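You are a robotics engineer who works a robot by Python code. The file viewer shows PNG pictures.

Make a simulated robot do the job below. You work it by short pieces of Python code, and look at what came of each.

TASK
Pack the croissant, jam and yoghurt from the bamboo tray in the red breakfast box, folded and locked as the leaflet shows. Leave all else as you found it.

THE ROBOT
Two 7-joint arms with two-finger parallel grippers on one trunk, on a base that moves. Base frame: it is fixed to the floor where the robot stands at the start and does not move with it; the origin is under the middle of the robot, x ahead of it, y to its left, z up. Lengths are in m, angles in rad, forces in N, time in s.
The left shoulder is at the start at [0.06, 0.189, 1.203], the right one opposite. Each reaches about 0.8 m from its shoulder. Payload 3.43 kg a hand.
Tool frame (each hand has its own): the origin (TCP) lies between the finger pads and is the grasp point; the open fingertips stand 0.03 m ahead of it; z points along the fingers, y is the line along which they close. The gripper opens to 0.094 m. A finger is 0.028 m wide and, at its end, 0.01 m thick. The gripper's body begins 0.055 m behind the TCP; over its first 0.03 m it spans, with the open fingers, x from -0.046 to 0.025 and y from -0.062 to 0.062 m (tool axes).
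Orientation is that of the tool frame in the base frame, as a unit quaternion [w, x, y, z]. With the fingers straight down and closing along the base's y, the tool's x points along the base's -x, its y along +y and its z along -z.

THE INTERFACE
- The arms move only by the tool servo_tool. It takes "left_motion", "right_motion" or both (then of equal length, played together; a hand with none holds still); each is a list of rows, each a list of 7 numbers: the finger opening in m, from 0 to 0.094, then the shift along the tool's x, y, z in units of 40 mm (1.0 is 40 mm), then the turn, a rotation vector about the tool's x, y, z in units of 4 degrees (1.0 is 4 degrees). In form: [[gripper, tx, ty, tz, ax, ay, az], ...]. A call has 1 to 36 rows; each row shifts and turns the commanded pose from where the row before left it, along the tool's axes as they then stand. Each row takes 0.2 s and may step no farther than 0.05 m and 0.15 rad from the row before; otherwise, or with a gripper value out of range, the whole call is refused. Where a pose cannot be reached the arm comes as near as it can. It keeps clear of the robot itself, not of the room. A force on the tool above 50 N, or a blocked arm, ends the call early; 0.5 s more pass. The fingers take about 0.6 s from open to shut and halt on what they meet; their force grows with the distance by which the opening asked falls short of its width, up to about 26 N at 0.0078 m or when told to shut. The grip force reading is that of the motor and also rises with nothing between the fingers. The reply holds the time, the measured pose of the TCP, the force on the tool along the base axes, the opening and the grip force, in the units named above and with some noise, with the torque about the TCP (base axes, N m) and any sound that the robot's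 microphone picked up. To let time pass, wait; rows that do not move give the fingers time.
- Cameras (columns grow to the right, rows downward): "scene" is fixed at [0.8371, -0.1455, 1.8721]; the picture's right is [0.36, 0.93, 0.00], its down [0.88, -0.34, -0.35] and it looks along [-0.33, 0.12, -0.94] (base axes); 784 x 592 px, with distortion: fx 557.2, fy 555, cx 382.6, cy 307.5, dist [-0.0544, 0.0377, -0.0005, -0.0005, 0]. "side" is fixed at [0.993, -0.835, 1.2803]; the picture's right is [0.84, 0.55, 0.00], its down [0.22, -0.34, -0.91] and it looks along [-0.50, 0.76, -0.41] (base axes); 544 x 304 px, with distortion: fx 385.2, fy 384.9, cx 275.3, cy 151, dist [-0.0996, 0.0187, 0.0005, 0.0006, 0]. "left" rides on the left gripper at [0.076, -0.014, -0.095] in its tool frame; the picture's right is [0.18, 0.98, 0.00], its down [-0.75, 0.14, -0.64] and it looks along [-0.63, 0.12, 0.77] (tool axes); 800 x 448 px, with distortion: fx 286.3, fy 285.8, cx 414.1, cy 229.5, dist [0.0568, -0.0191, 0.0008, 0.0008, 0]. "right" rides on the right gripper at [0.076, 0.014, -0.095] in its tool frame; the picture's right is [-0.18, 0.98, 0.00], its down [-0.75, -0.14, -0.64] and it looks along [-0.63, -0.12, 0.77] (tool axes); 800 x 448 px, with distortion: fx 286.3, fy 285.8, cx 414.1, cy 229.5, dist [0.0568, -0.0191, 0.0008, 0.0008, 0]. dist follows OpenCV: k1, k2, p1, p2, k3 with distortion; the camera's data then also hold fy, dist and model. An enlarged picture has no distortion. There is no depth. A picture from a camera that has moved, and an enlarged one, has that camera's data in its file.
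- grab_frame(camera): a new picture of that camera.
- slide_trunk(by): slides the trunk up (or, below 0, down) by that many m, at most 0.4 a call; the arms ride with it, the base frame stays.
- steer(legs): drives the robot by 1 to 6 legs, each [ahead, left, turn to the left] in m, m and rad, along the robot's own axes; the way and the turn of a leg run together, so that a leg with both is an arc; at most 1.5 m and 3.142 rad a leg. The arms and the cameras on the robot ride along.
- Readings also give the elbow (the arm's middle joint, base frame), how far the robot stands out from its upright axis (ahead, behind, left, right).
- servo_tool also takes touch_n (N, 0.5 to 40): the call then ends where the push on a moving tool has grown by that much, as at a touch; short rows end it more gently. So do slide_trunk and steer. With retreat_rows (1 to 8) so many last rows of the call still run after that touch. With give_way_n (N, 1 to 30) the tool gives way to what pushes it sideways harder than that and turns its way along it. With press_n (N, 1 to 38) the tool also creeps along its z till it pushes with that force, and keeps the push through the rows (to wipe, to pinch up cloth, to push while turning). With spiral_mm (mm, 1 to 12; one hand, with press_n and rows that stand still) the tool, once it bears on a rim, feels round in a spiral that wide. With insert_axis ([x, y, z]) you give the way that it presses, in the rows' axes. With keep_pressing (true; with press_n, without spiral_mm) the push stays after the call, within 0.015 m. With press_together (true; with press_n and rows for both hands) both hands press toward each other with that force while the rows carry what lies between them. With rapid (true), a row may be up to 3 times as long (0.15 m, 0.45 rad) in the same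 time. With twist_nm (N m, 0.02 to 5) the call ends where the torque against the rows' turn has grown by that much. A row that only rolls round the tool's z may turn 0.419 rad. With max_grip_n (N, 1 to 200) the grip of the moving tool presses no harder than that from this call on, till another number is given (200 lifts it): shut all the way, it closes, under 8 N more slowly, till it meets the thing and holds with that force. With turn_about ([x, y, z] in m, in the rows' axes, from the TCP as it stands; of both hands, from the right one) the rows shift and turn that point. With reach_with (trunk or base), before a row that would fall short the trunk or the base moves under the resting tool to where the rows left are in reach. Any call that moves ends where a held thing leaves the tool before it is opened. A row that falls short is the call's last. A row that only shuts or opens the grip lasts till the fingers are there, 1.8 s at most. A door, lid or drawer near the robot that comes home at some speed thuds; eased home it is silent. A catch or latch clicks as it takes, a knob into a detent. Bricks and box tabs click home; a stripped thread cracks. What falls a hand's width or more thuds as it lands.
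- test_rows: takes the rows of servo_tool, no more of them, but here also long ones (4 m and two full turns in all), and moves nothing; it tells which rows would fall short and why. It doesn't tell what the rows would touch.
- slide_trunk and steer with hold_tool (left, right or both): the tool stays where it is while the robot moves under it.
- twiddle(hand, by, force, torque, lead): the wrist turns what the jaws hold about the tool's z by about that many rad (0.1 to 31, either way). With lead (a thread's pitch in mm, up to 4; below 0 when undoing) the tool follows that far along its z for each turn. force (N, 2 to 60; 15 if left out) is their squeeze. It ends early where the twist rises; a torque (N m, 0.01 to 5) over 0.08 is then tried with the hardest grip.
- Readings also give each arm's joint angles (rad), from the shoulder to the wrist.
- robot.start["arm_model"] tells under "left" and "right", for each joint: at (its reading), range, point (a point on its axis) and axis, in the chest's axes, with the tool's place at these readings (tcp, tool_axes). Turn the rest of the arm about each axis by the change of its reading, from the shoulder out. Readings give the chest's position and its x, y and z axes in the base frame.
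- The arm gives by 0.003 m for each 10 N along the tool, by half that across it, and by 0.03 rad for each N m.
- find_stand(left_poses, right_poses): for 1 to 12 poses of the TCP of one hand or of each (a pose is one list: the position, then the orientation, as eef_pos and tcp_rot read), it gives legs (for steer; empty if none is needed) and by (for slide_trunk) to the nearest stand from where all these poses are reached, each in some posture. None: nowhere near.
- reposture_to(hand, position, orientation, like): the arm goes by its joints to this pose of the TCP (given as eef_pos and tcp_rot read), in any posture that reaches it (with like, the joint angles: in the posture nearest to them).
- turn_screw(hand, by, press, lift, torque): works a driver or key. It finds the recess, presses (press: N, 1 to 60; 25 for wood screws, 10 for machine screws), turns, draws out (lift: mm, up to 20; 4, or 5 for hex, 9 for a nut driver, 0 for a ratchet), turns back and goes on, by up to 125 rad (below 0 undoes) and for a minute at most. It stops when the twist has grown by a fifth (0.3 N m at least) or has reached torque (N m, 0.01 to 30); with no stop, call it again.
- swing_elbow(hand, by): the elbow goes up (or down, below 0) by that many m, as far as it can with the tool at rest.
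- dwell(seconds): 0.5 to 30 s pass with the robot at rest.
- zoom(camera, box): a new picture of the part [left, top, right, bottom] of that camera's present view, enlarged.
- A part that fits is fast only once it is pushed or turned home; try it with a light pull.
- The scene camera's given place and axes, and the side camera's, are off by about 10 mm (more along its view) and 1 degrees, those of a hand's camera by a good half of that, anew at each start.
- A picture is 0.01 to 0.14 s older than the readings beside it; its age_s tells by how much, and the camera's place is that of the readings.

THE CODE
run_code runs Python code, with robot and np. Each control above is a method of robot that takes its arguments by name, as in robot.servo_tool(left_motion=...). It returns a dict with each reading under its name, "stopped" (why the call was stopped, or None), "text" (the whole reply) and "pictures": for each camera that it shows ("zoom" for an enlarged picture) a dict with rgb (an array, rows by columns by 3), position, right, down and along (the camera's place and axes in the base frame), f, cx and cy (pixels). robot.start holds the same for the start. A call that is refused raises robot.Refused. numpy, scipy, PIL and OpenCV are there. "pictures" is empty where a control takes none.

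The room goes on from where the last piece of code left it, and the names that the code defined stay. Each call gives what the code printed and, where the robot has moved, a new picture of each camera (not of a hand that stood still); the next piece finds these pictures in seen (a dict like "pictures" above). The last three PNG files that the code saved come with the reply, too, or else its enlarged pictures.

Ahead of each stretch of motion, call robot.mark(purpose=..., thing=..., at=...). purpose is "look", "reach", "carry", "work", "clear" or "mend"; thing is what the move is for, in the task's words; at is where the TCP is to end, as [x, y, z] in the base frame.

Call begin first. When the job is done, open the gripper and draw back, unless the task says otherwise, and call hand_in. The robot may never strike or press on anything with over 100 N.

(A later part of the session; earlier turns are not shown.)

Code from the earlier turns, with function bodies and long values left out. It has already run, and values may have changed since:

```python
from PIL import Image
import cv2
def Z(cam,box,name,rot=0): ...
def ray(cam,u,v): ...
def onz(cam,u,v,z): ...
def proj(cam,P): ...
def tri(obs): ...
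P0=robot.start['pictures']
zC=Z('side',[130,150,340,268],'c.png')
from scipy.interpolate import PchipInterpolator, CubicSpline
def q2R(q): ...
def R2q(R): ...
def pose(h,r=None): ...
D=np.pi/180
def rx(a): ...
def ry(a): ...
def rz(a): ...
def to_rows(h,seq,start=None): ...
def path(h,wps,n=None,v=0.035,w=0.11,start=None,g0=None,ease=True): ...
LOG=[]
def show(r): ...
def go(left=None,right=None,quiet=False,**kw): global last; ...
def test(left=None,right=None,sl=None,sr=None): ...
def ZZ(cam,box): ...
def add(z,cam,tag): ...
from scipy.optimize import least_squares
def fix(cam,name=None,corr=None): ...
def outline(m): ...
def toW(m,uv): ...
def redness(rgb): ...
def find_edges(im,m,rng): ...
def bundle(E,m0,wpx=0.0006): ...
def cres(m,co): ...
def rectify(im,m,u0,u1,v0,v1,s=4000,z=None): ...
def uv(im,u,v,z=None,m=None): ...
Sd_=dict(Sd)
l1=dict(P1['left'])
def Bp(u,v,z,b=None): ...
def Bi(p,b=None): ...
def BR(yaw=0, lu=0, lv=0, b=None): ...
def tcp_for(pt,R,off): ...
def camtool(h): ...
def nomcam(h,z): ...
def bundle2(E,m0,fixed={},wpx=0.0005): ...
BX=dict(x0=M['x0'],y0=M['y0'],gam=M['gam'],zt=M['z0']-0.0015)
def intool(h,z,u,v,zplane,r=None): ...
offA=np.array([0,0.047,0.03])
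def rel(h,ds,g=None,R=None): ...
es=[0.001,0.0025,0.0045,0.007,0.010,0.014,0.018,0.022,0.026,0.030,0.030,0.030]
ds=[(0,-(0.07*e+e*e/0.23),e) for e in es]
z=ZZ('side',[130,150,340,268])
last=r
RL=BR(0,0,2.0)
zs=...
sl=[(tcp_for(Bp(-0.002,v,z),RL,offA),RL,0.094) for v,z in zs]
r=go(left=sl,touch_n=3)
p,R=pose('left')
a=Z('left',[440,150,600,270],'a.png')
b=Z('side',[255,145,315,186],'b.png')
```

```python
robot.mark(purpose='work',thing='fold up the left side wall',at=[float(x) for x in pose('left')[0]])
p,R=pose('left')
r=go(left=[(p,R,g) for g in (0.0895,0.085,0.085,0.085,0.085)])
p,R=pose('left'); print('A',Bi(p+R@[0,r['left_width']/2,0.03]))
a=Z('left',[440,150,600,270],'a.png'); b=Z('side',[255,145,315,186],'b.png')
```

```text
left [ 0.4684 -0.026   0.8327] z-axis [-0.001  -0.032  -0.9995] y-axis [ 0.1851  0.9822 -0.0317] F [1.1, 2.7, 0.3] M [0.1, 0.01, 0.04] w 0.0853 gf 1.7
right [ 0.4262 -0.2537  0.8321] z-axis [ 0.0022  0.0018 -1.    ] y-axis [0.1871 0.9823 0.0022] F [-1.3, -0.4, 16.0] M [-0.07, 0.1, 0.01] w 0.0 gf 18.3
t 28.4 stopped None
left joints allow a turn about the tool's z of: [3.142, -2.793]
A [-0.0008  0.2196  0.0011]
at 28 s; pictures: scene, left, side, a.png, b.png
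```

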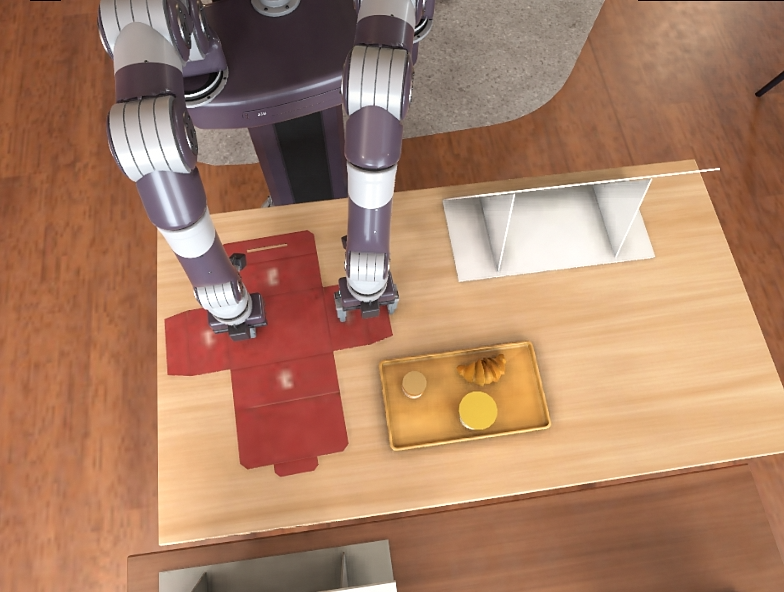

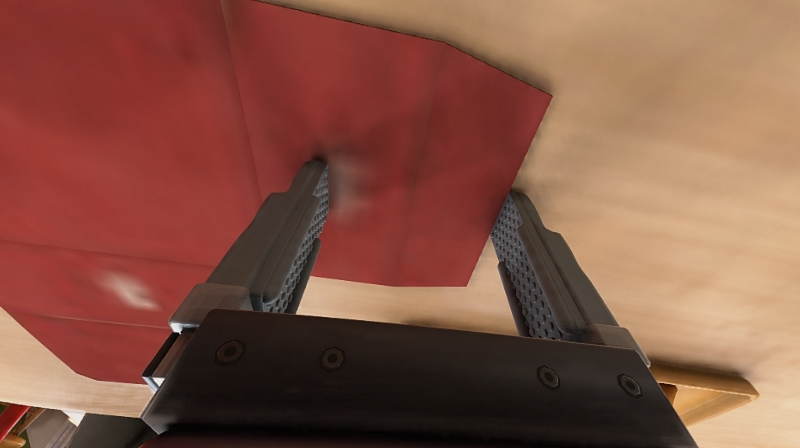

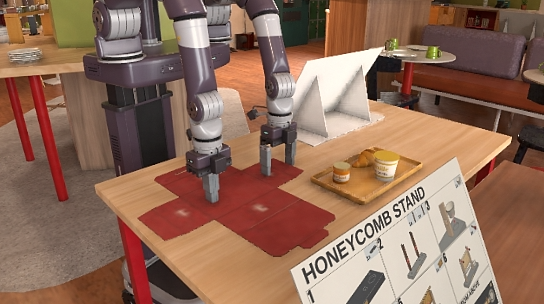

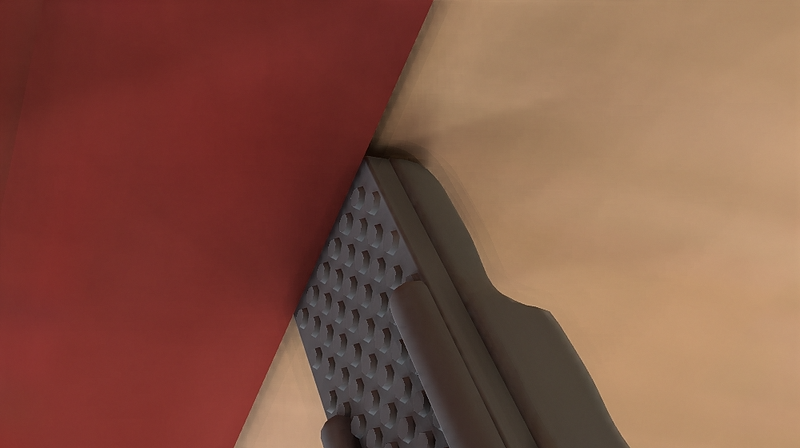

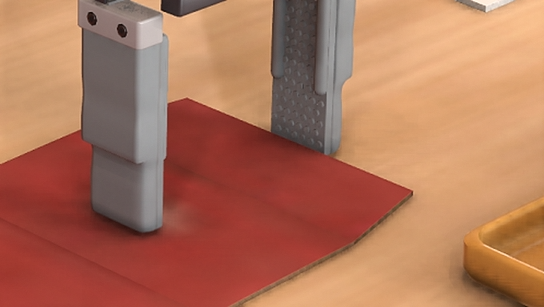

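```python
p,R=pose('left')
r=go(left=[(p,R,g) for g in (0.0812,0.0812,0.0812,0.0812)])
p,R=pose('left'); print('A',Bi(p+R@[0,r['left_width']/2,0.03]))
a=Z('left',[440,150,600,270],'a.png'); b=Z('side',[255,145,315,186],'b.png')
```

```text
left [ 0.4676 -0.025   0.8322] z-axis [-0.0048 -0.0297 -0.9995] y-axis [ 0.1851  0.9823 -0.03  ] F [2.3, 5.9, 0.1] M [0.17, -0.05, -0.01] w 0.0824 gf 3.2
right [ 0.4261 -0.2538  0.8321] z-axis [ 0.002  -0.0002 -1.    ] y-axis [0.1892 0.9819 0.0002] F [-1.8, -2.2, 16.5] M [-0.05, 0.09, 0.01] w 0.0 gf 18.6
t 29.6 stopped None
left joints allow a turn about the tool's z of: [3.142, -2.793]
A [-0.0019  0.219   0.0007]
at 30 s; pictures: scene, side, a.png, b.png
```

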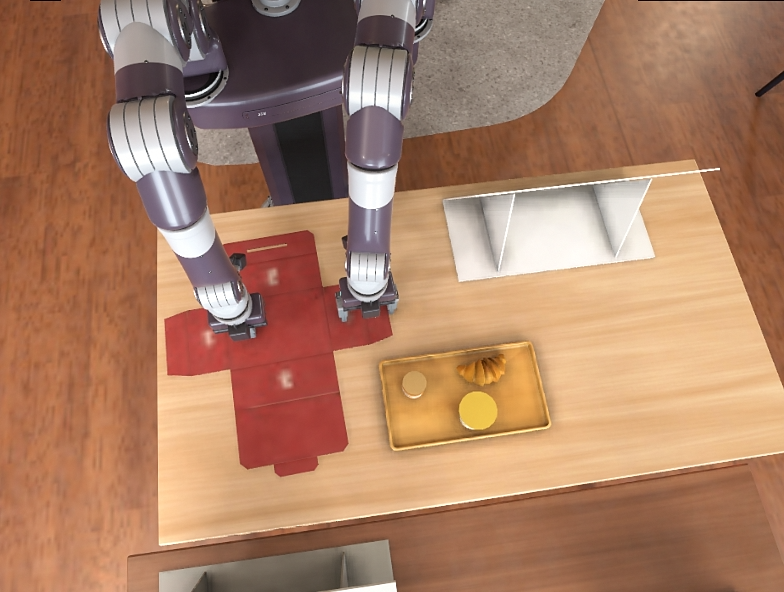

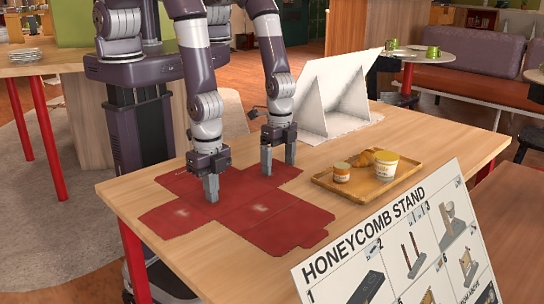

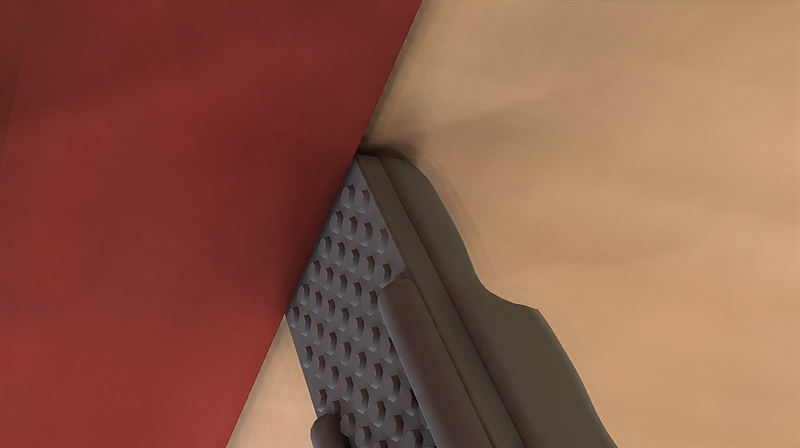

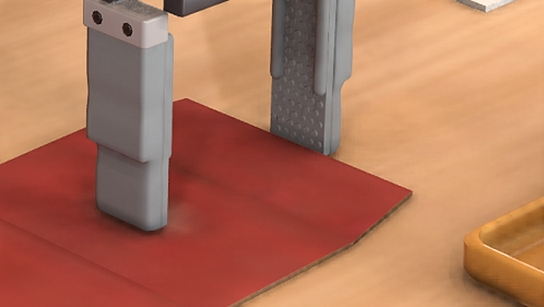

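```python
es=[0.0015,0.004,0.007,0.009,0.009]
ds=[(0,-(0.15*e+e*e/0.09),e) for e in es]
r=go(left=rel('left',ds))
p,R=pose('left'); print('A',Bi(p+R@[0,r['left_width']/2,0.03]))
a=Z('left',[440,150,600,270],'a.png'); b=Z('side',[255,145,315,186],'b.png')
```

```text
left [ 0.4673 -0.0253  0.8416] z-axis [-0.0066 -0.0275 -0.9996] y-axis [ 0.1831  0.9827 -0.0282] F [1.1, 9.2, 0.2] M [0.28, -0.04, 0.11] w 0.0834 gf 4.5
right [ 0.4262 -0.2539  0.8321] z-axis [ 0.0038 -0.0024 -1.    ] y-axis [ 0.1892  0.9819 -0.0016] F [-1.5, -4.0, 15.5] M [-0.11, 0.05, -0.03] w 0.0 gf 19.0
t 30.7 stopped None
left joints allow a turn about the tool's z of: [3.142, -2.793]
A [-0.0023  0.2192  0.0101]
at 31 s; pictures: scene, left, side, a.png, b.png
```

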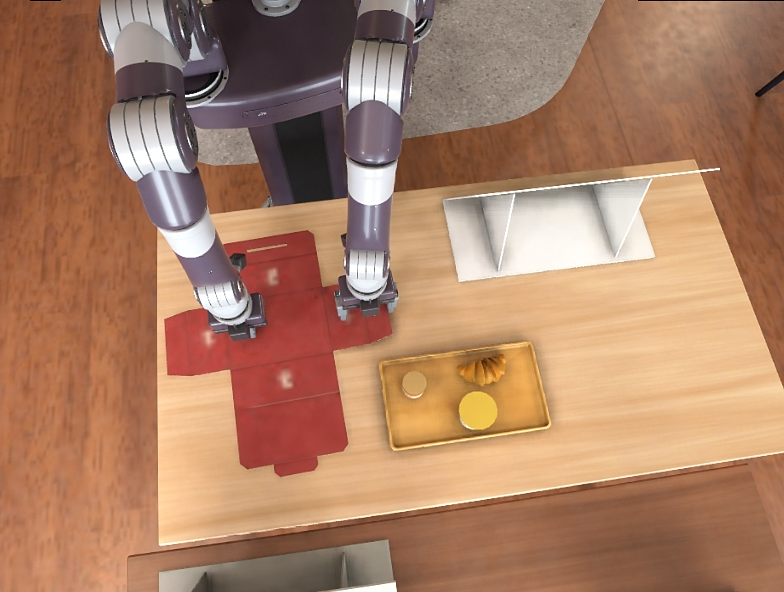

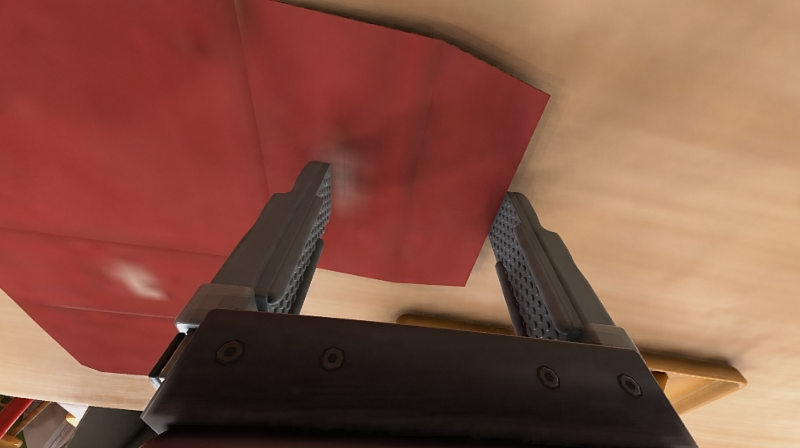

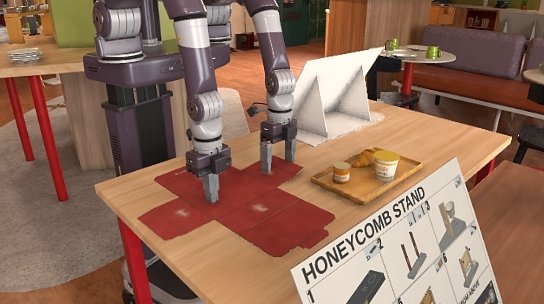

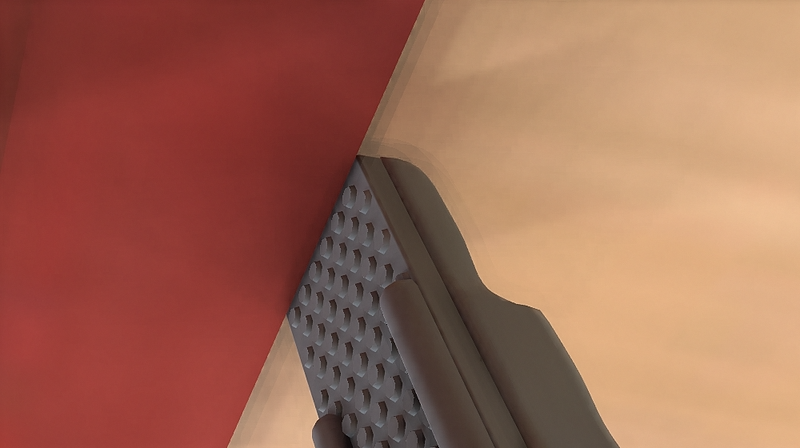

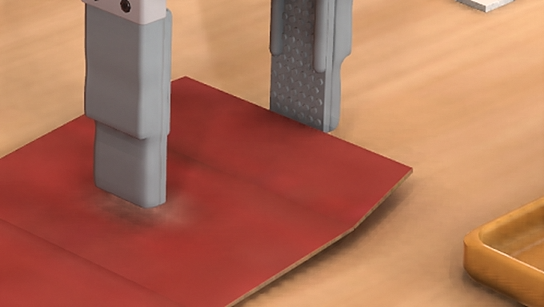

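```python
LC,e=tri([(fix(l1),212,171),(fix(Sd_),305,62)]); print('leaflet corner',LC,e)
def sweepL(al,rad,th,g,u=-0.002,side=1):
    R=BR(0,0,side*th); A=Bp(u,side*(0.10+rad*np.cos(al*D)),0.001+rad*np.sin(al*D))
    return (tcp_for(A,R,[0,side*g/2,0.03]),R,g)
p,R=pose('left'); A=Bi(p+R@[0,0.0812/2,0.03]); a0=np.arctan2(A[2]-0.001,A[1]-0.1)/D; r0=np.hypot(A[2]-0.001,A[1]-0.1); print(a0,r0)
K=np.array([[a0,r0,1.7,0.0812],[12,r0,5,0.0812],[22,r0,11,0.0812],[32,r0-0.002,16,0.0812],[45,0.111,20,0.0812],[60,0.104,25,0.07]])
f=PchipInterpolator(K[:,0],K[:,1:])
als=[6.5,9,12,16,20,24,28,32,36,40,45,50,55,58,60]
sl=[sweepL(a,*f(a)) for a in als]
for s in sl[::3]: print(s[0],'wrist',s[0]-0.205*s[1][:,2])
test(left=sl)
robot.mark(purpose='work',thing='fold up the left side wall',at=[float(x) for x in sl[-1][0]])
r=go(left=sl+[sl[-1]]*2)
b=Z('side',[215,110,335,188],'b.png')
```

```text
leaflet corner [0.4338 0.1781 1.063 ] [0.0037, 0.0037]
4.4376698108450405 0.11845728941703738
[ 0.4677 -0.0253  0.8464] wrist [ 0.4693 -0.0165  1.0513]
[ 0.4675 -0.0263  0.8689] wrist [ 0.4722 -0.0006  1.0722]
[ 0.4665 -0.0318  0.8955] wrist [0.4756 0.0177 1.0943]
[ 0.464  -0.0456  0.9155] wrist [0.4758 0.0185 1.1099]
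[ 0.4604 -0.0648  0.9309] wrist [0.4751 0.0149 1.1192]
every row is in reach
left [ 0.4589 -0.0708  0.9326] z-axis [-0.0754 -0.422  -0.9034] y-axis [ 0.1626  0.8887 -0.4287] F [-0.1, 0.6, -0.4] M [0.03, 0.01, -0.02] w 0.0697 gf 0.3
right [ 0.4262 -0.254   0.8321] z-axis [ 0.004  -0.0004 -1.    ] y-axis [0.1892 0.9819 0.0004] F [-1.6, -1.4, 17.2] M [-0.01, 0.07, -0.01] w 0.0 gf 18.7
t 35.2 stopped None
left joints allow a turn about the tool's z of: [2.618, -3.491]
at 35 s; pictures: scene, left, side, b.png
```

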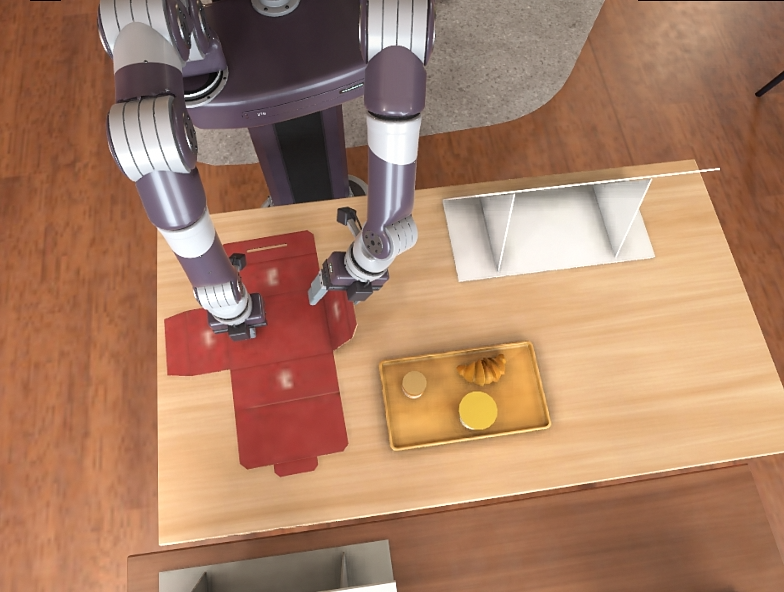

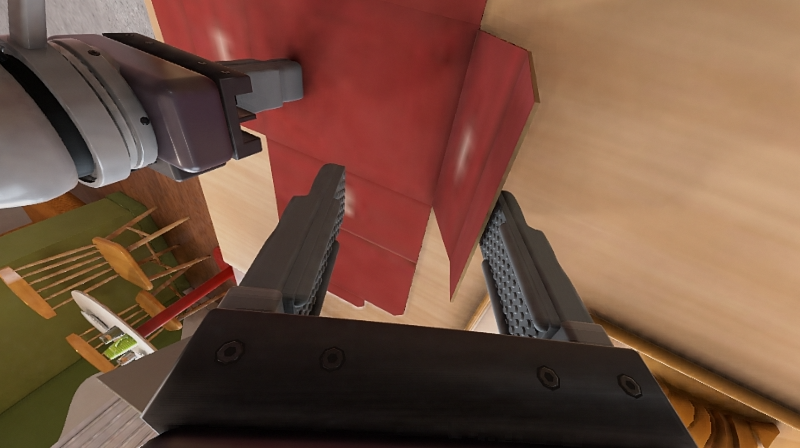

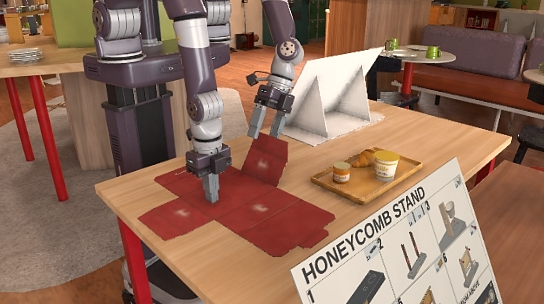

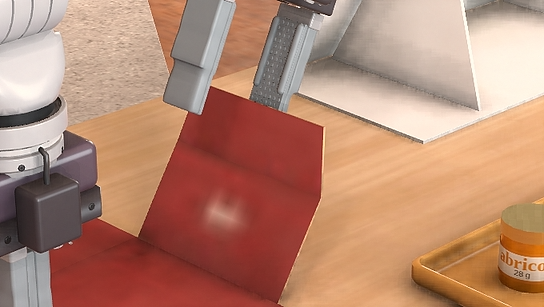

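```python
def onu(cam,x,y,u,name=None):
    o,d=ray(fix(cam,name),x,y); o2=Bi(o); d2=Bi(o+d)-o2
    return o2+d2*(u-o2[0])/d2[0]
def onv(cam,x,y,v,name=None):
    o,d=ray(fix(cam,name),x,y); o2=Bi(o); d2=Bi(o+d)-o2
    return o2+d2*(v-o2[1])/d2[1]
def ang2(c,t,side=1):
    w=np.arctan2(c[2]-0.0015,side*c[1]-0.1)/D; f=np.arctan2(t[2]-c[2],side*(t[1]-c[1]))/D
    print('crease',c,'tip',t,'wall %.1f (len %.4f) flap dir %.1f fold %.1f (len %.4f)'%(w,np.hypot(c[2]-0.0015,side*c[1]-0.1),f%360,(f-w)%360,np.hypot(t[2]-c[2],t[1]-c[1])))
ang2(onu(b,321,195,0.068,'side'),onu(b,323,127,0.058,'side'))
lc=robot.grab_frame(camera='left')['pictures']['left']
ang2(onu(lc,528,52,-0.068,'left'),onu(lc,535,102,-0.058,'left'))
ANG=dict(wl=0,fl=0,wr=0,fr=0,wf=0,ff=0,wb=0,lid=0,tab=0)
def panels(a):
    out={}; z0=0.0015
    out['base']=np.array([[-.07,-.1,z0],[-.07,.1,z0],[.07,.1,z0],[.07,-.1,z0]])
    def chain(org,dirn,lat,segs):
        o=np.array(org,float); th=0
        for name,angle,ln,poly in segs:
            th+=angle*D; e=np.array(dirn)*np.cos(th)+np.array([0,0,1])*np.sin(th)
            for k,pl in (poly.items() if isinstance(poly,dict) else [('',poly)]):
                out[name+k]=np.array([o+e*s+np.array(lat)*l for s,l in pl])
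            o=o+e*ln
    rect=lambda ln,w:[(0,-w),(ln,-w),(ln,w),(0,w)]
    cham=lambda ln,w,c:[(0,-w),(ln-c,-w),(ln,-w+c),(ln,w-c),(ln-c,w),(0,w)]
    for s,k in ((1,'l'),(-1,'r')):
        chain([0,s*.1,z0],[0,s,0],[1,0,0],[('w'+k,a['w'+k],.075,rect(.075,.068)),('f'+k,a['f'+k],.045,[(0,-.068),(.045,-.058),(.045,.058),(0,.068)])])
    chain([-.07,0,z0],[-1,0,0],[0,1,0],[('wf',a['wf'],.0775,rect(.0775,.1)),('ff',a['ff'],.055,{'':cham(.055,.1,.012),'slot':[(.027,-.042),(.033,-.042),(.033,.042),(.027,.042)]})])
    chain([.07,0,z0],[1,0,0],[0,1,0],[('wb',a['wb'],.080,rect(.080,.1)),('lid',a['lid'],.110,cham(.110,.1,.012)),('tab',a['tab'],.0245,cham(.0245,.04,.009))])
    return out
def overlay(z,a,name,camname=None,only=None,scale=1):
    cam=fix(z,camname); im=np.ascontiguousarray(z['rgb'].copy())
    if scale!=1: im=cv2.resize(im,None,fx=scale,fy=scale,interpolation=cv2.INTER_CUBIC)
    for k,pl in panels(a).items():
        if only and k not in only: continue
        Pw=np.array([Bp(*q) for q in pl]); 
        for i in range(len(Pw)):
            seg=np.linspace(Pw[i],Pw[(i+1)%len(Pw)],12); ok=(seg-cam['position'])@cam['along']>0.02
            if ok.sum()<2: continue
            pp=(proj(cam,seg[ok])+0.5)*scale-0.5
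            if np.abs(pp).max()>1e4: continue
            cv2.polylines(im,[np.round(pp*16).astype(np.int32)],False,(0,255,255),1,cv2.LINE_AA,4)
    Image.fromarray(im).save(name)
```

```text
crease [0.068  0.1396 0.0648] tip [0.058  0.1516 0.106 ] wall 58.0 (len 0.0747) flap dir 73.8 fold 15.8 (len 0.0429)
crease [-0.068   0.1382  0.0613] tip [-0.058   0.1509  0.1034] wall 57.4 (len 0.0709) flap dir 73.2 fold 15.8 (len 0.0440)
at 35 s; pictures: none, as the robot has not moved
```

```python
K=np.array([[60,0.104,25,0.07],[75,0.103,27,0.045],[90,0.103,28,0.032],[116,0.103,28,0.028]])
f=PchipInterpolator(K[:,0],K[:,1:])
als=[62,66,72,79,86,93,100,106,111,114,116,116,116,113,107,100,93,87,83,81]
sl=[sweepL(a,*f(a)) for a in als[:13]]+[sweepL(a,0.103,28,0.028+0.03*(116-a)/35) for a in als[13:]]
robot.mark(purpose='work',thing='fold up the left side wall',at=[float(x) for x in sl[-1][0]])
r=go(left=sl)
b=Z('side',[200,105,320,190],'b.png')
```

```text
left [ 0.4556 -0.1004  0.9432] z-axis [-0.0859 -0.4617 -0.8828] y-axis [ 0.1633  0.8676 -0.4697] F [0.3, -0.1, -0.2] M [0.03, 0.04, -0.01] w 0.0578 gf 0.2
right [ 0.4262 -0.2539  0.8321] z-axis [ 0.0042  0.0016 -1.    ] y-axis [0.1892 0.9819 0.0024] F [-0.9, -0.7, 16.3] M [0.0, 0.13, -0.02] w 0.0 gf 18.4
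t 39.8 stopped None
left joints allow a turn about the tool's z of: [2.618, -3.491]
at 40 s; pictures: scene, left, side, b.png
```

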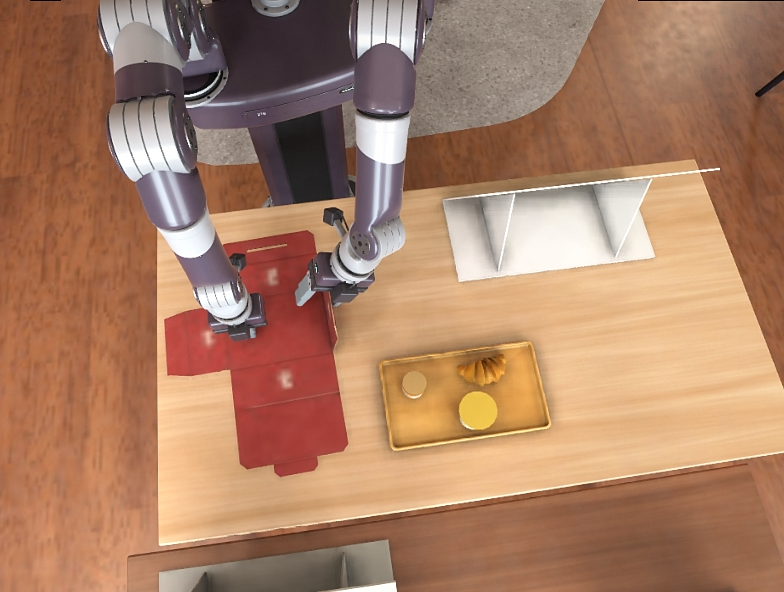

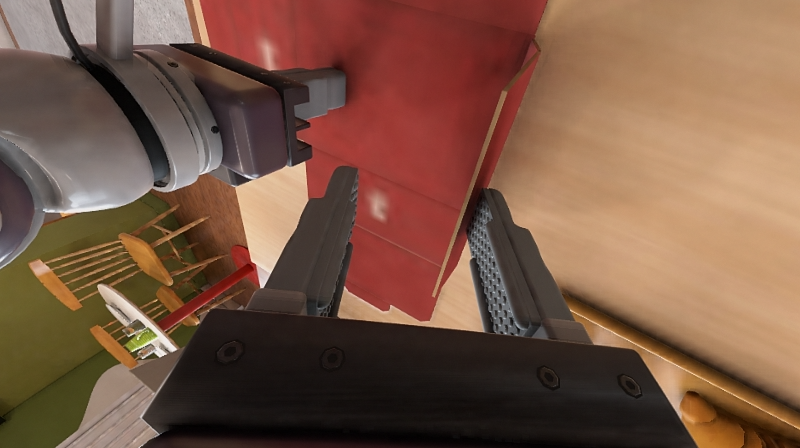

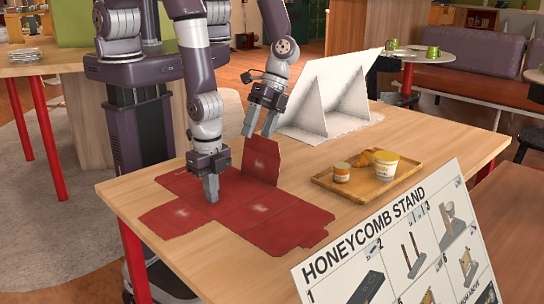

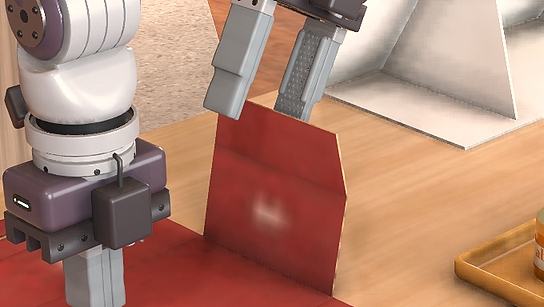

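```python
ang2(onu(b,345,196,0.068,'side'),onu(b,335,134,0.058,'side'))
a=Z('left',[420,20,600,230],'a.png')
c=Z('left',[420,170,553,245],'c.png')
lc=robot.grab_frame(camera='left')['pictures']['left']
ang2(onu(lc,538,50,-0.068,'left'),onu(lc,502,93,-0.058,'left'))
p,R=pose('left'); print(Bi(p+R@[0,last['left_width']/2,0.03]))
```

```text
crease [0.068  0.1123 0.0748] tip [0.058  0.1124 0.1182] wall 80.4 (len 0.0743) flap dir 89.8 fold 9.4 (len 0.0434)
crease [-0.068   0.1135  0.0796] tip [-0.058   0.1134  0.1261] wall 80.2 (len 0.0793) flap dir 90.1 fold 9.9 (len 0.0464)
[-0.0002  0.1138  0.1028]
at 40 s; pictures: a.png, c.png
```

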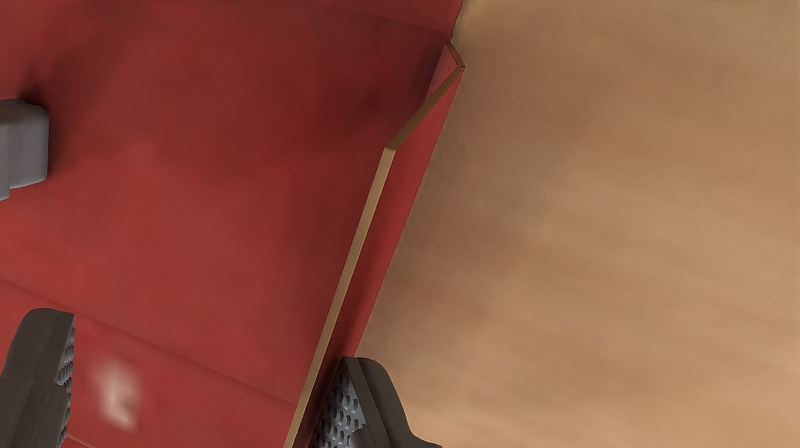

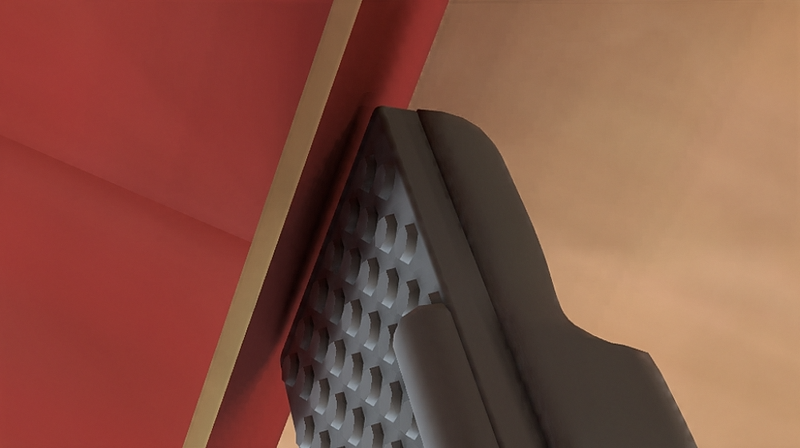

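```python
rc=robot.grab_frame(camera='right')['pictures']['right']
for h,c,px in (('right',rc,[(163,343),(685,292)]),('left',lc,[(212,310),(638,350)])):
    for k in px:
        o,d=ray(fix(nomcam(h,c)),*k); print(h,o+d*(-0.055-o[2])/d[2])
print(Bi(pose('right')[0]))
for i in range(2):
    d=robot.dwell(seconds=1.5); last=d; print(d['left_contact_force'],d['left_moment'])
b=Z('side',[200,105,320,190],'b.png'); c=Z('left',[420,170,553,245],'c.png')
```

```text
right [ 0.0233 -0.0458 -0.055 ]
right [ 0.0225  0.0469 -0.055 ]
left [ 0.0222 -0.0465 -0.055 ]
left [ 0.023   0.0472 -0.055 ]
[-0.0015 -0.0539  0.0318]
[0.1, 0.0, 0.1] [0.03, -0.02, -0.01]
[-0.4, 0.5, -0.4] [-0.03, -0.03, 0.0]
at 43 s; pictures: scene, side, b.png, c.png
```

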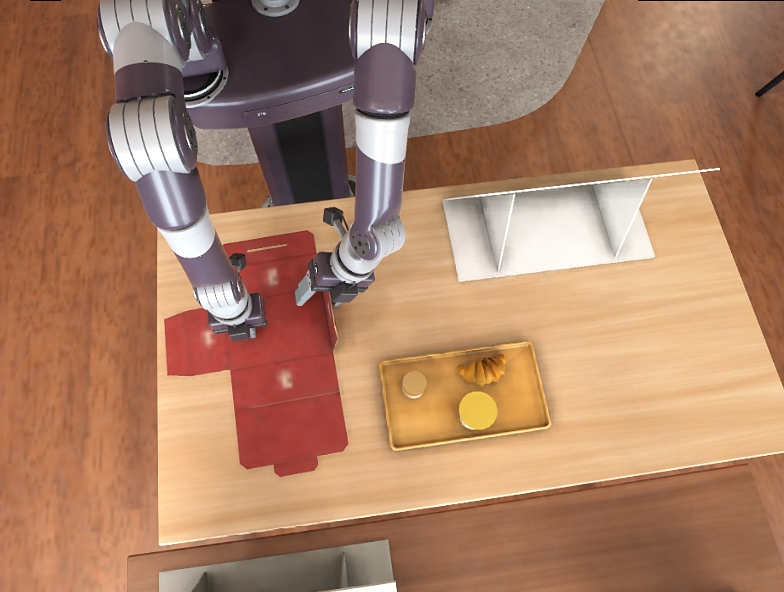

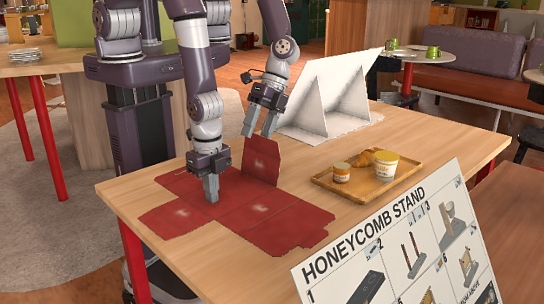

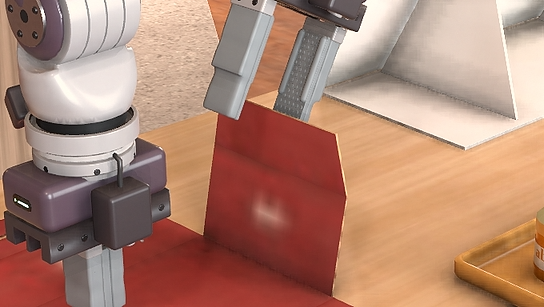

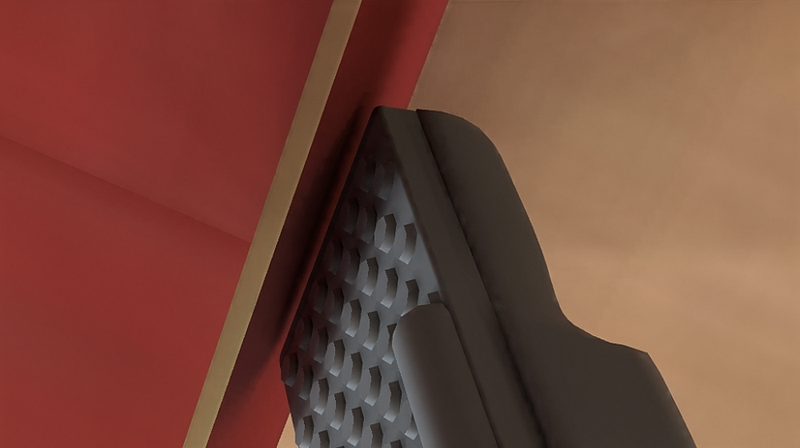

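```python
K=np.array([[81,0.103,28,0.058],[100,0.103,31,0.032],[115,0.103,34,0.025],[128,0.103,35,0.025]])
f=PchipInterpolator(K[:,0],K[:,1:])
als=[84,90,97,104,111,117,122,126,128,128,128]
sl=[sweepL(a,*f(a)) for a in als]
robot.mark(purpose='work',thing='fold up the left side wall',at=[float(x) for x in sl[-1][0]])
r=go(left=sl)
b=Z('side',[200,105,320,190],'b.png')
```

```text
left [ 0.4437 -0.1579  0.9133] z-axis [-0.109  -0.5614 -0.8203] y-axis [ 0.1412  0.8081 -0.5718] F [0.6, 0.0, 0.3] M [-0.01, 0.03, 0.01] w 0.0254 gf 0.0
right [ 0.4263 -0.2539  0.8321] z-axis [ 0.0042  0.0016 -1.    ] y-axis [0.1892 0.9819 0.0024] F [-1.6, -0.1, 16.3] M [0.0, 0.08, 0.02] w 0.0 gf 17.5
t 45.0 stopped None
left joints allow a turn about the tool's z of: [2.618, -3.665]
at 45 s; pictures: scene, left, side, b.png
```

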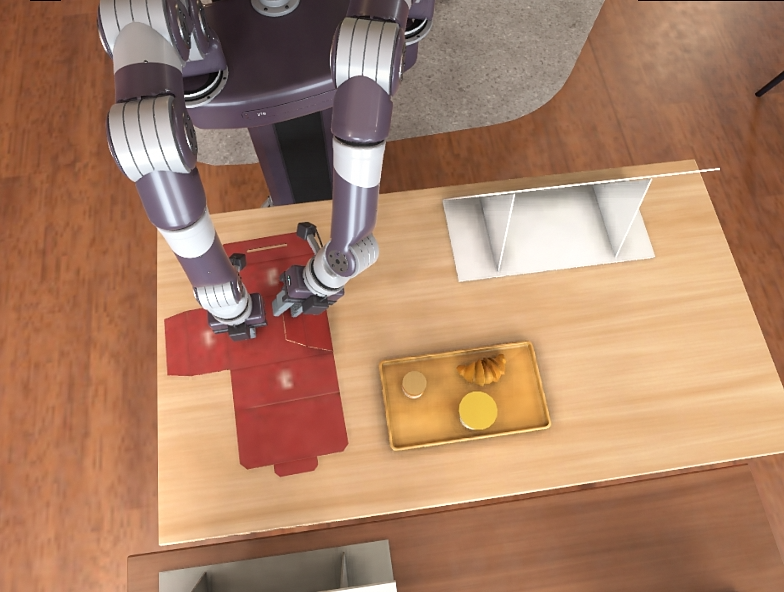

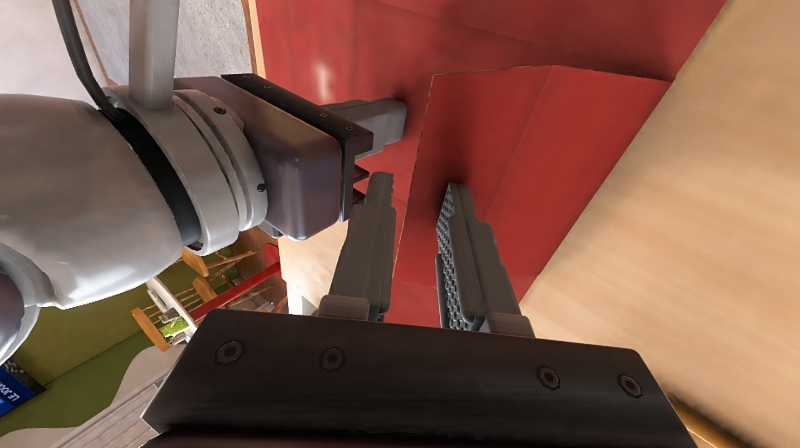

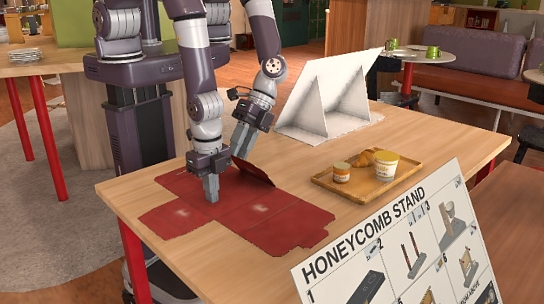

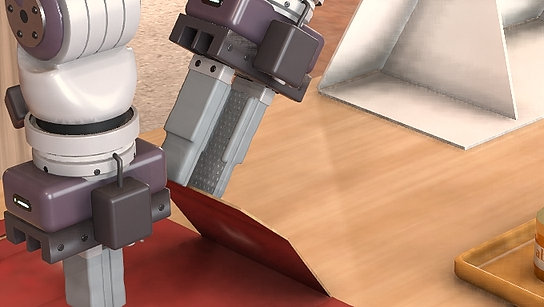

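```python
ang2(onu(b,287,240,0.068,'side'),onu(b,241,207,0.058,'side'))
sl=[sweepL(a,rr,th,g) for a,rr,th,g in [(125,.103,35,.025),(119,.103,33,.027),(111,.103,30,.03),(103,.104,26,.03),(96,.108,22,.03),(91,.118,18,.03),(90,.135,14,.03),(93,.150,9,.02),(100,.158,4,.01)]]
RH=BR(0,0,0)
sl+=[(tcp_for(Bp(0,v,z),RH,[0,0,0.03]),RH,0.0) for v,z in [(0.052,0.152),(0.042,0.145)]]
robot.mark(purpose='clear',thing='left side wall',at=[float(x) for x in sl[-1][0]])
r=go(left=sl)
b=Z('side',[200,105,320,190],'b.png')
```

```text
crease [0.068  0.0559 0.0614] tip [0.058  0.0242 0.0934] wall 126.4 (len 0.0744) flap dir 134.7 fold 8.3 (len 0.0450)
left [ 0.4431 -0.1593  0.9767] z-axis [ 0.0054 -0.0065 -1.    ] y-axis [ 0.1812  0.9834 -0.0054] F [0.4, 0.2, -0.9] M [-0.01, -0.01, 0.02] w 0.0 gf 18.4
right [ 0.4263 -0.2539  0.8321] z-axis [ 0.0063  0.0034 -1.    ] y-axis [0.1871 0.9823 0.0045] F [-1.3, 0.1, 16.3] M [0.0, 0.05, -0.05] w 0.0 gf 18.6
t 47.6 stopped None
left joints allow a turn about the tool's z of: [3.491, -0.524]
at 48 s; pictures: scene, left, side, b.png
```

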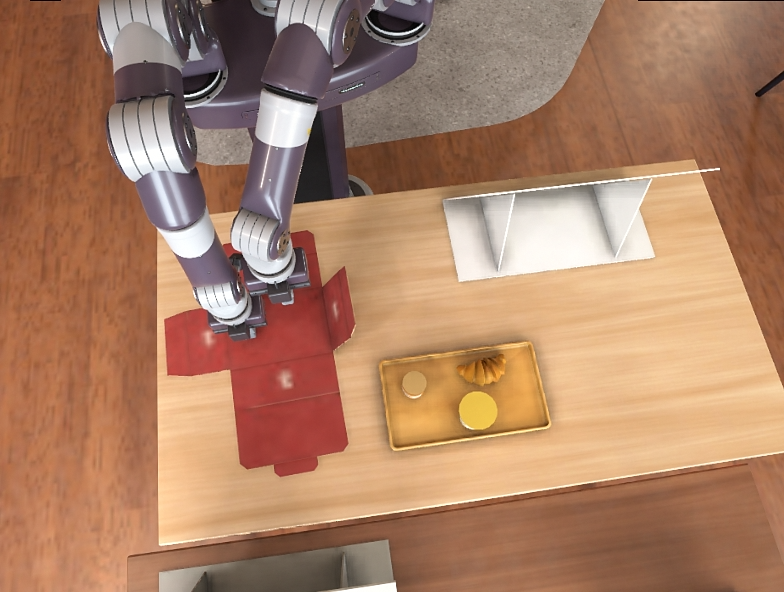

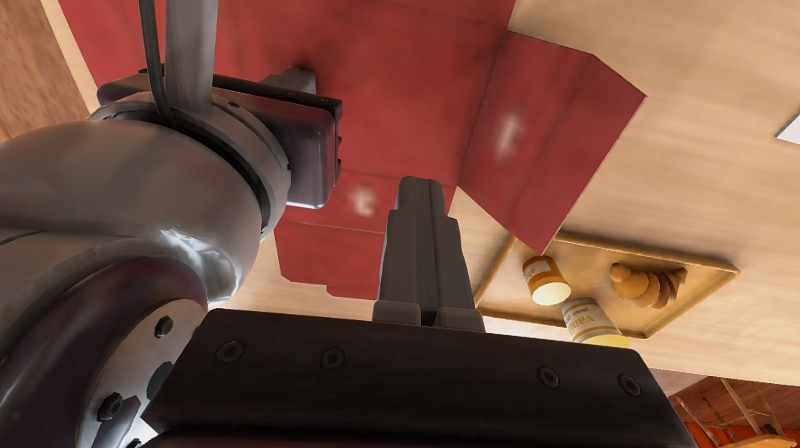

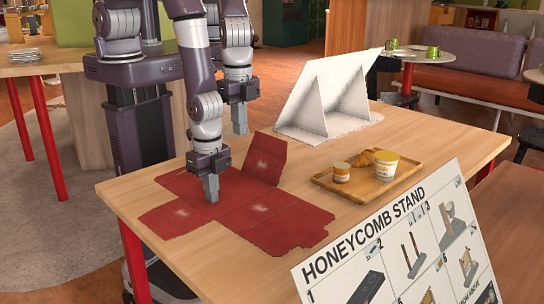

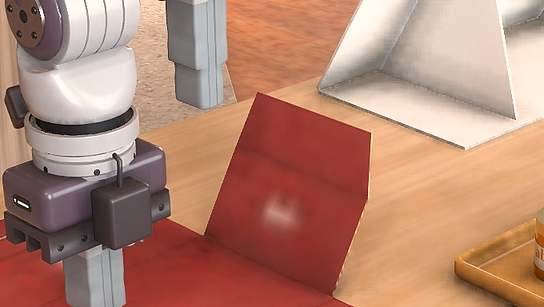

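```python
ang2(onu(b,367,200,0.068,'side'),onu(b,371,131,0.058,'side'))
d=robot.dwell(seconds=3); last=d
b2=Z('side',[200,105,320,190],'b.png')
print(np.abs(b2['rgb'].astype(int)-b['rgb'].astype(int))[90:300,200:380].max(), (np.abs(b2['rgb'].astype(int)-b['rgb'].astype(int))[90:300,200:380].max(2)>30).sum())
```

```text
crease [0.068  0.1352 0.0639] tip [0.058  0.1493 0.1094] wall 60.6 (len 0.0717) flap dir 72.8 fold 12.2 (len 0.0476)
53 13
at 51 s; pictures: scene, side, b.png
```

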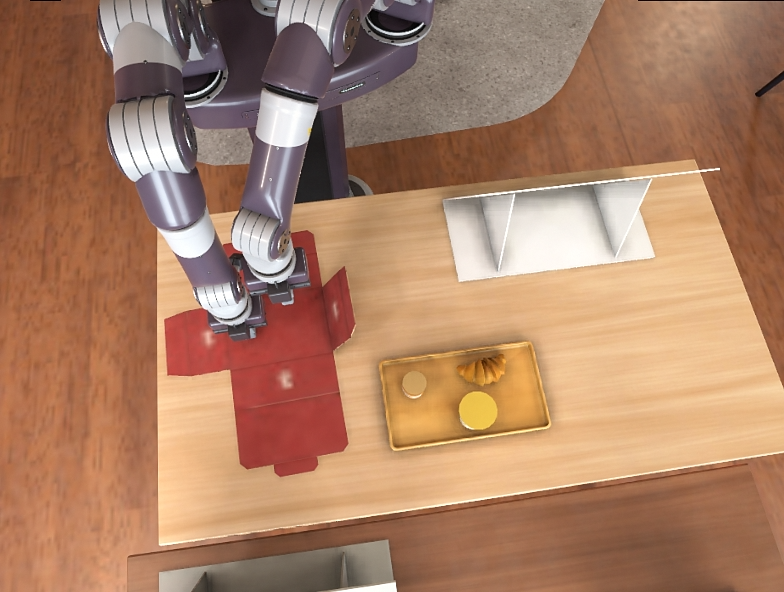

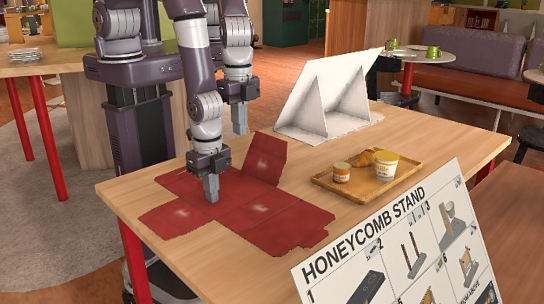

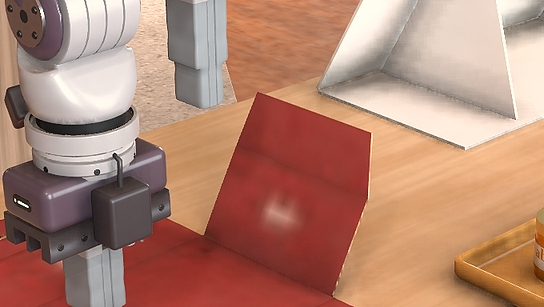

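```python
print([ (round(x['t'],1),list(x['pictures'].keys())) for x in LOG[-5:]])
lc=robot.grab_frame(camera='left')['pictures']['left']
ang2(onu(lc,594,54,-0.068,'left'),onu(lc,646,97,-0.058,'left'))
print(onu(lc,542,255,0.058,'left'))
pl=LOG[-2]['pictures']
if 'left' in pl:
    c=pl['left']; ang2(onu(c,553,66,-0.068,'left'),onu(c,432,74,-0.058,'left'))
ANG.update(wl=61,fl=11)
overlay(b2,ANG,'b.png','side',scale=2)
overlay(lc,ANG,'a.png','left',scale=1.5)
```

```text
[(30.7, []), (35.2, []), (39.8, []), (45.0, []), (47.6, [])]
crease [-0.068   0.1261  0.0813] tip [-0.058   0.1407  0.1174] wall 71.9 (len 0.0840) flap dir 67.9 fold 355.9 (len 0.0390)
[0.058  0.1484 0.1087]
at 51 s; pictures: b.png, a.png
```

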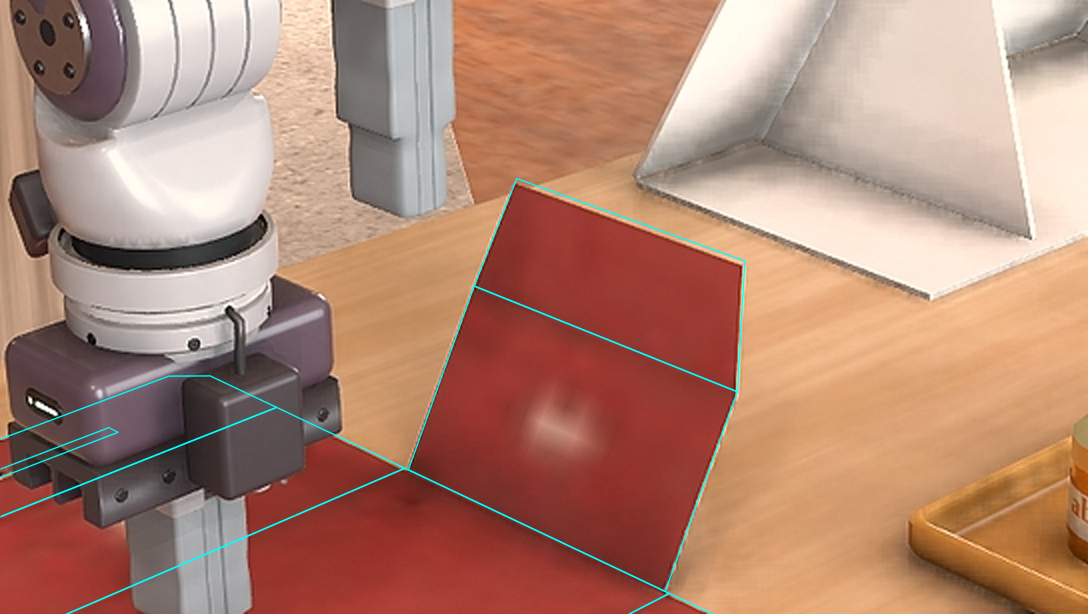

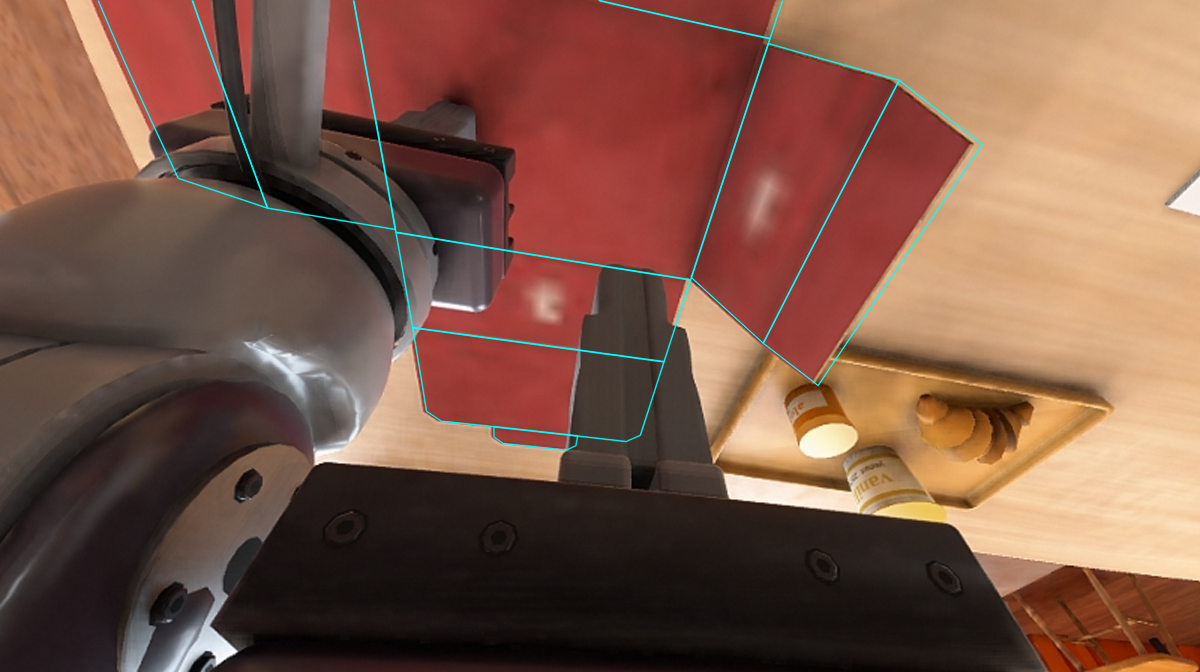

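```python
def camfrom(h,r):
    p,R=pose(h,r); n=nomcam(h,{k:P0[h][k] for k in ('f','fy','cx','cy','dist')})
    for k in ('right','down','along'): n[k]=R@n[k]
    n['position']=p+R@n['position']; return n
def fit2(obs,side=1,x0=(90,10),hz=0.0008):
    def pt(x,k,u):
        w,f=x[0]*D,(x[0]+x[1])*D
        v,z=0.1,hz
        if k!='b': v+=0.075*np.cos(w); z+=0.075*np.sin(w)
        if k=='t': v+=0.045*np.cos(f); z+=0.045*np.sin(f)
        return Bp(u,side*v,z)
    res=lambda x:np.concatenate([(proj(fix(c,n),pt(x,k,u))[0]-[a,b])/c['f']*np.linalg.norm(pt(x,k,u)-c['position'])*1000 for c,n,k,u,a,b in obs])
    s=least_squares(res,x0); print(s.x,s.fun.round(1)); return s.x
c=camfrom('left',LOG[-2]); fit2([(c,'left','b',-.068,672,82),(c,'left','c',-.068,553,66),(c,'left','t',-.058,432,74)],x0=(126,10))
c=camfrom('left',LOG[-3]); fit2([(c,'left','b',-.068,532,37),(c,'left','c',-.068,538,50),(c,'left','t',-.058,502,93),(c,'left','t',.058,434,296)],x0=(80,10))
c=camfrom('left',LOG[-4]); fit2([(c,'left','b',-.068,480,30),(c,'left','c',-.068,529,52),(c,'left','t',-.058,537,102),(c,'left','t',.058,451,302)],x0=(60,10))
fit2([(lc,'left','b',-.068,511,32),(lc,'left','c',-.068,594,54),(lc,'left','t',-.058,646,97),(lc,'left','t',.058,542,255)],x0=(60,10))
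```

```text
[125.1481  13.2985] [ 2.2  0.5  0.3 -0.9  0.1 -0.1]
[80.388  10.0564] [ 3.7  1.6  0.2 -0.1  0.7 -0.9 -1.5  1.7]
[55.949  18.0039] [-2.6 -0.1  0.5  0.9 -0.2  1.5 -0.7  2.1]
[63.7967  9.4592] [ 0.5 -3.5  0.5 -1.4  1.6 -1.2 -1.5  1.7]
at 51 s; pictures: none, as the robot has not moved
```

```python
def pushpose(v,z,th,side=1,u=0.0,g=0.0):
    R=BR(0,0,side*th); return (tcp_for(Bp(u,side*v,z),R,[0,-side*0.008,0.03]),R,g)
def pushA(al,rad,th,side=1,u=0.0): return pushpose(0.1+rad*np.cos(al*D),0.001+rad*np.sin(al*D),th,side,u)
sl=path('left',[pushpose(0.11,0.135,10),pushpose(0.158,0.122,20),pushpose(0.162,0.100,24)],v=0.028)
f=PchipInterpolator([58,90,130,150,172],[[0.112,24],[0.104,28],[0.102,33],[0.098,33],[0.095,30]])
sl+=[pushA(a,*f(a)) for a in [61,67,75,84,94,104,114,124,133,141,148,154]]
test(left=sl)
robot.mark(purpose='work',thing='crease the left side wall',at=[float(x) for x in pushA(171,*f(171))[0]])
r=go(left=sl,quiet=True); print(r['stopped'],r['left_contact_force'])
r=go(left=[pushA(a,*f(a)) for a in [157,160,163,166,169,171]],touch_n=4)
b=Z('side',[200,125,320,210],'b.png')
```

```text
every row is in reach
None [-0.1, -0.1, 0.1]
left [ 0.4426 -0.1718  0.8436] z-axis [-0.0908 -0.5012 -0.8606] y-axis [ 0.1507  0.8473 -0.5093] F [0.6, -0.2, 1.0] M [0.02, -0.02, 0.02] w 0.0 gf 18.1
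right [ 0.4263 -0.2538  0.8321] z-axis [ 0.0062  0.0014 -1.    ] y-axis [0.1871 0.9823 0.0026] F [-1.4, -0.1, 17.0] M [0.0, 0.09, -0.01] w 0.0 gf 18.6
t 56.8 stopped stopped in row 6 (left hand): the force on the tool changed by as much as was asked; the commanded pose now lies on the row's line, as far along as the tool got
left joints allow a turn about the tool's z of: [2.793, -3.491] | stopped in row 6 (left hand): the force on the tool changed by as much as was asked; the commanded pose now lies on the row's line, as far along as the tool got
at 57 s; pictures: scene, left, side, b.png
```

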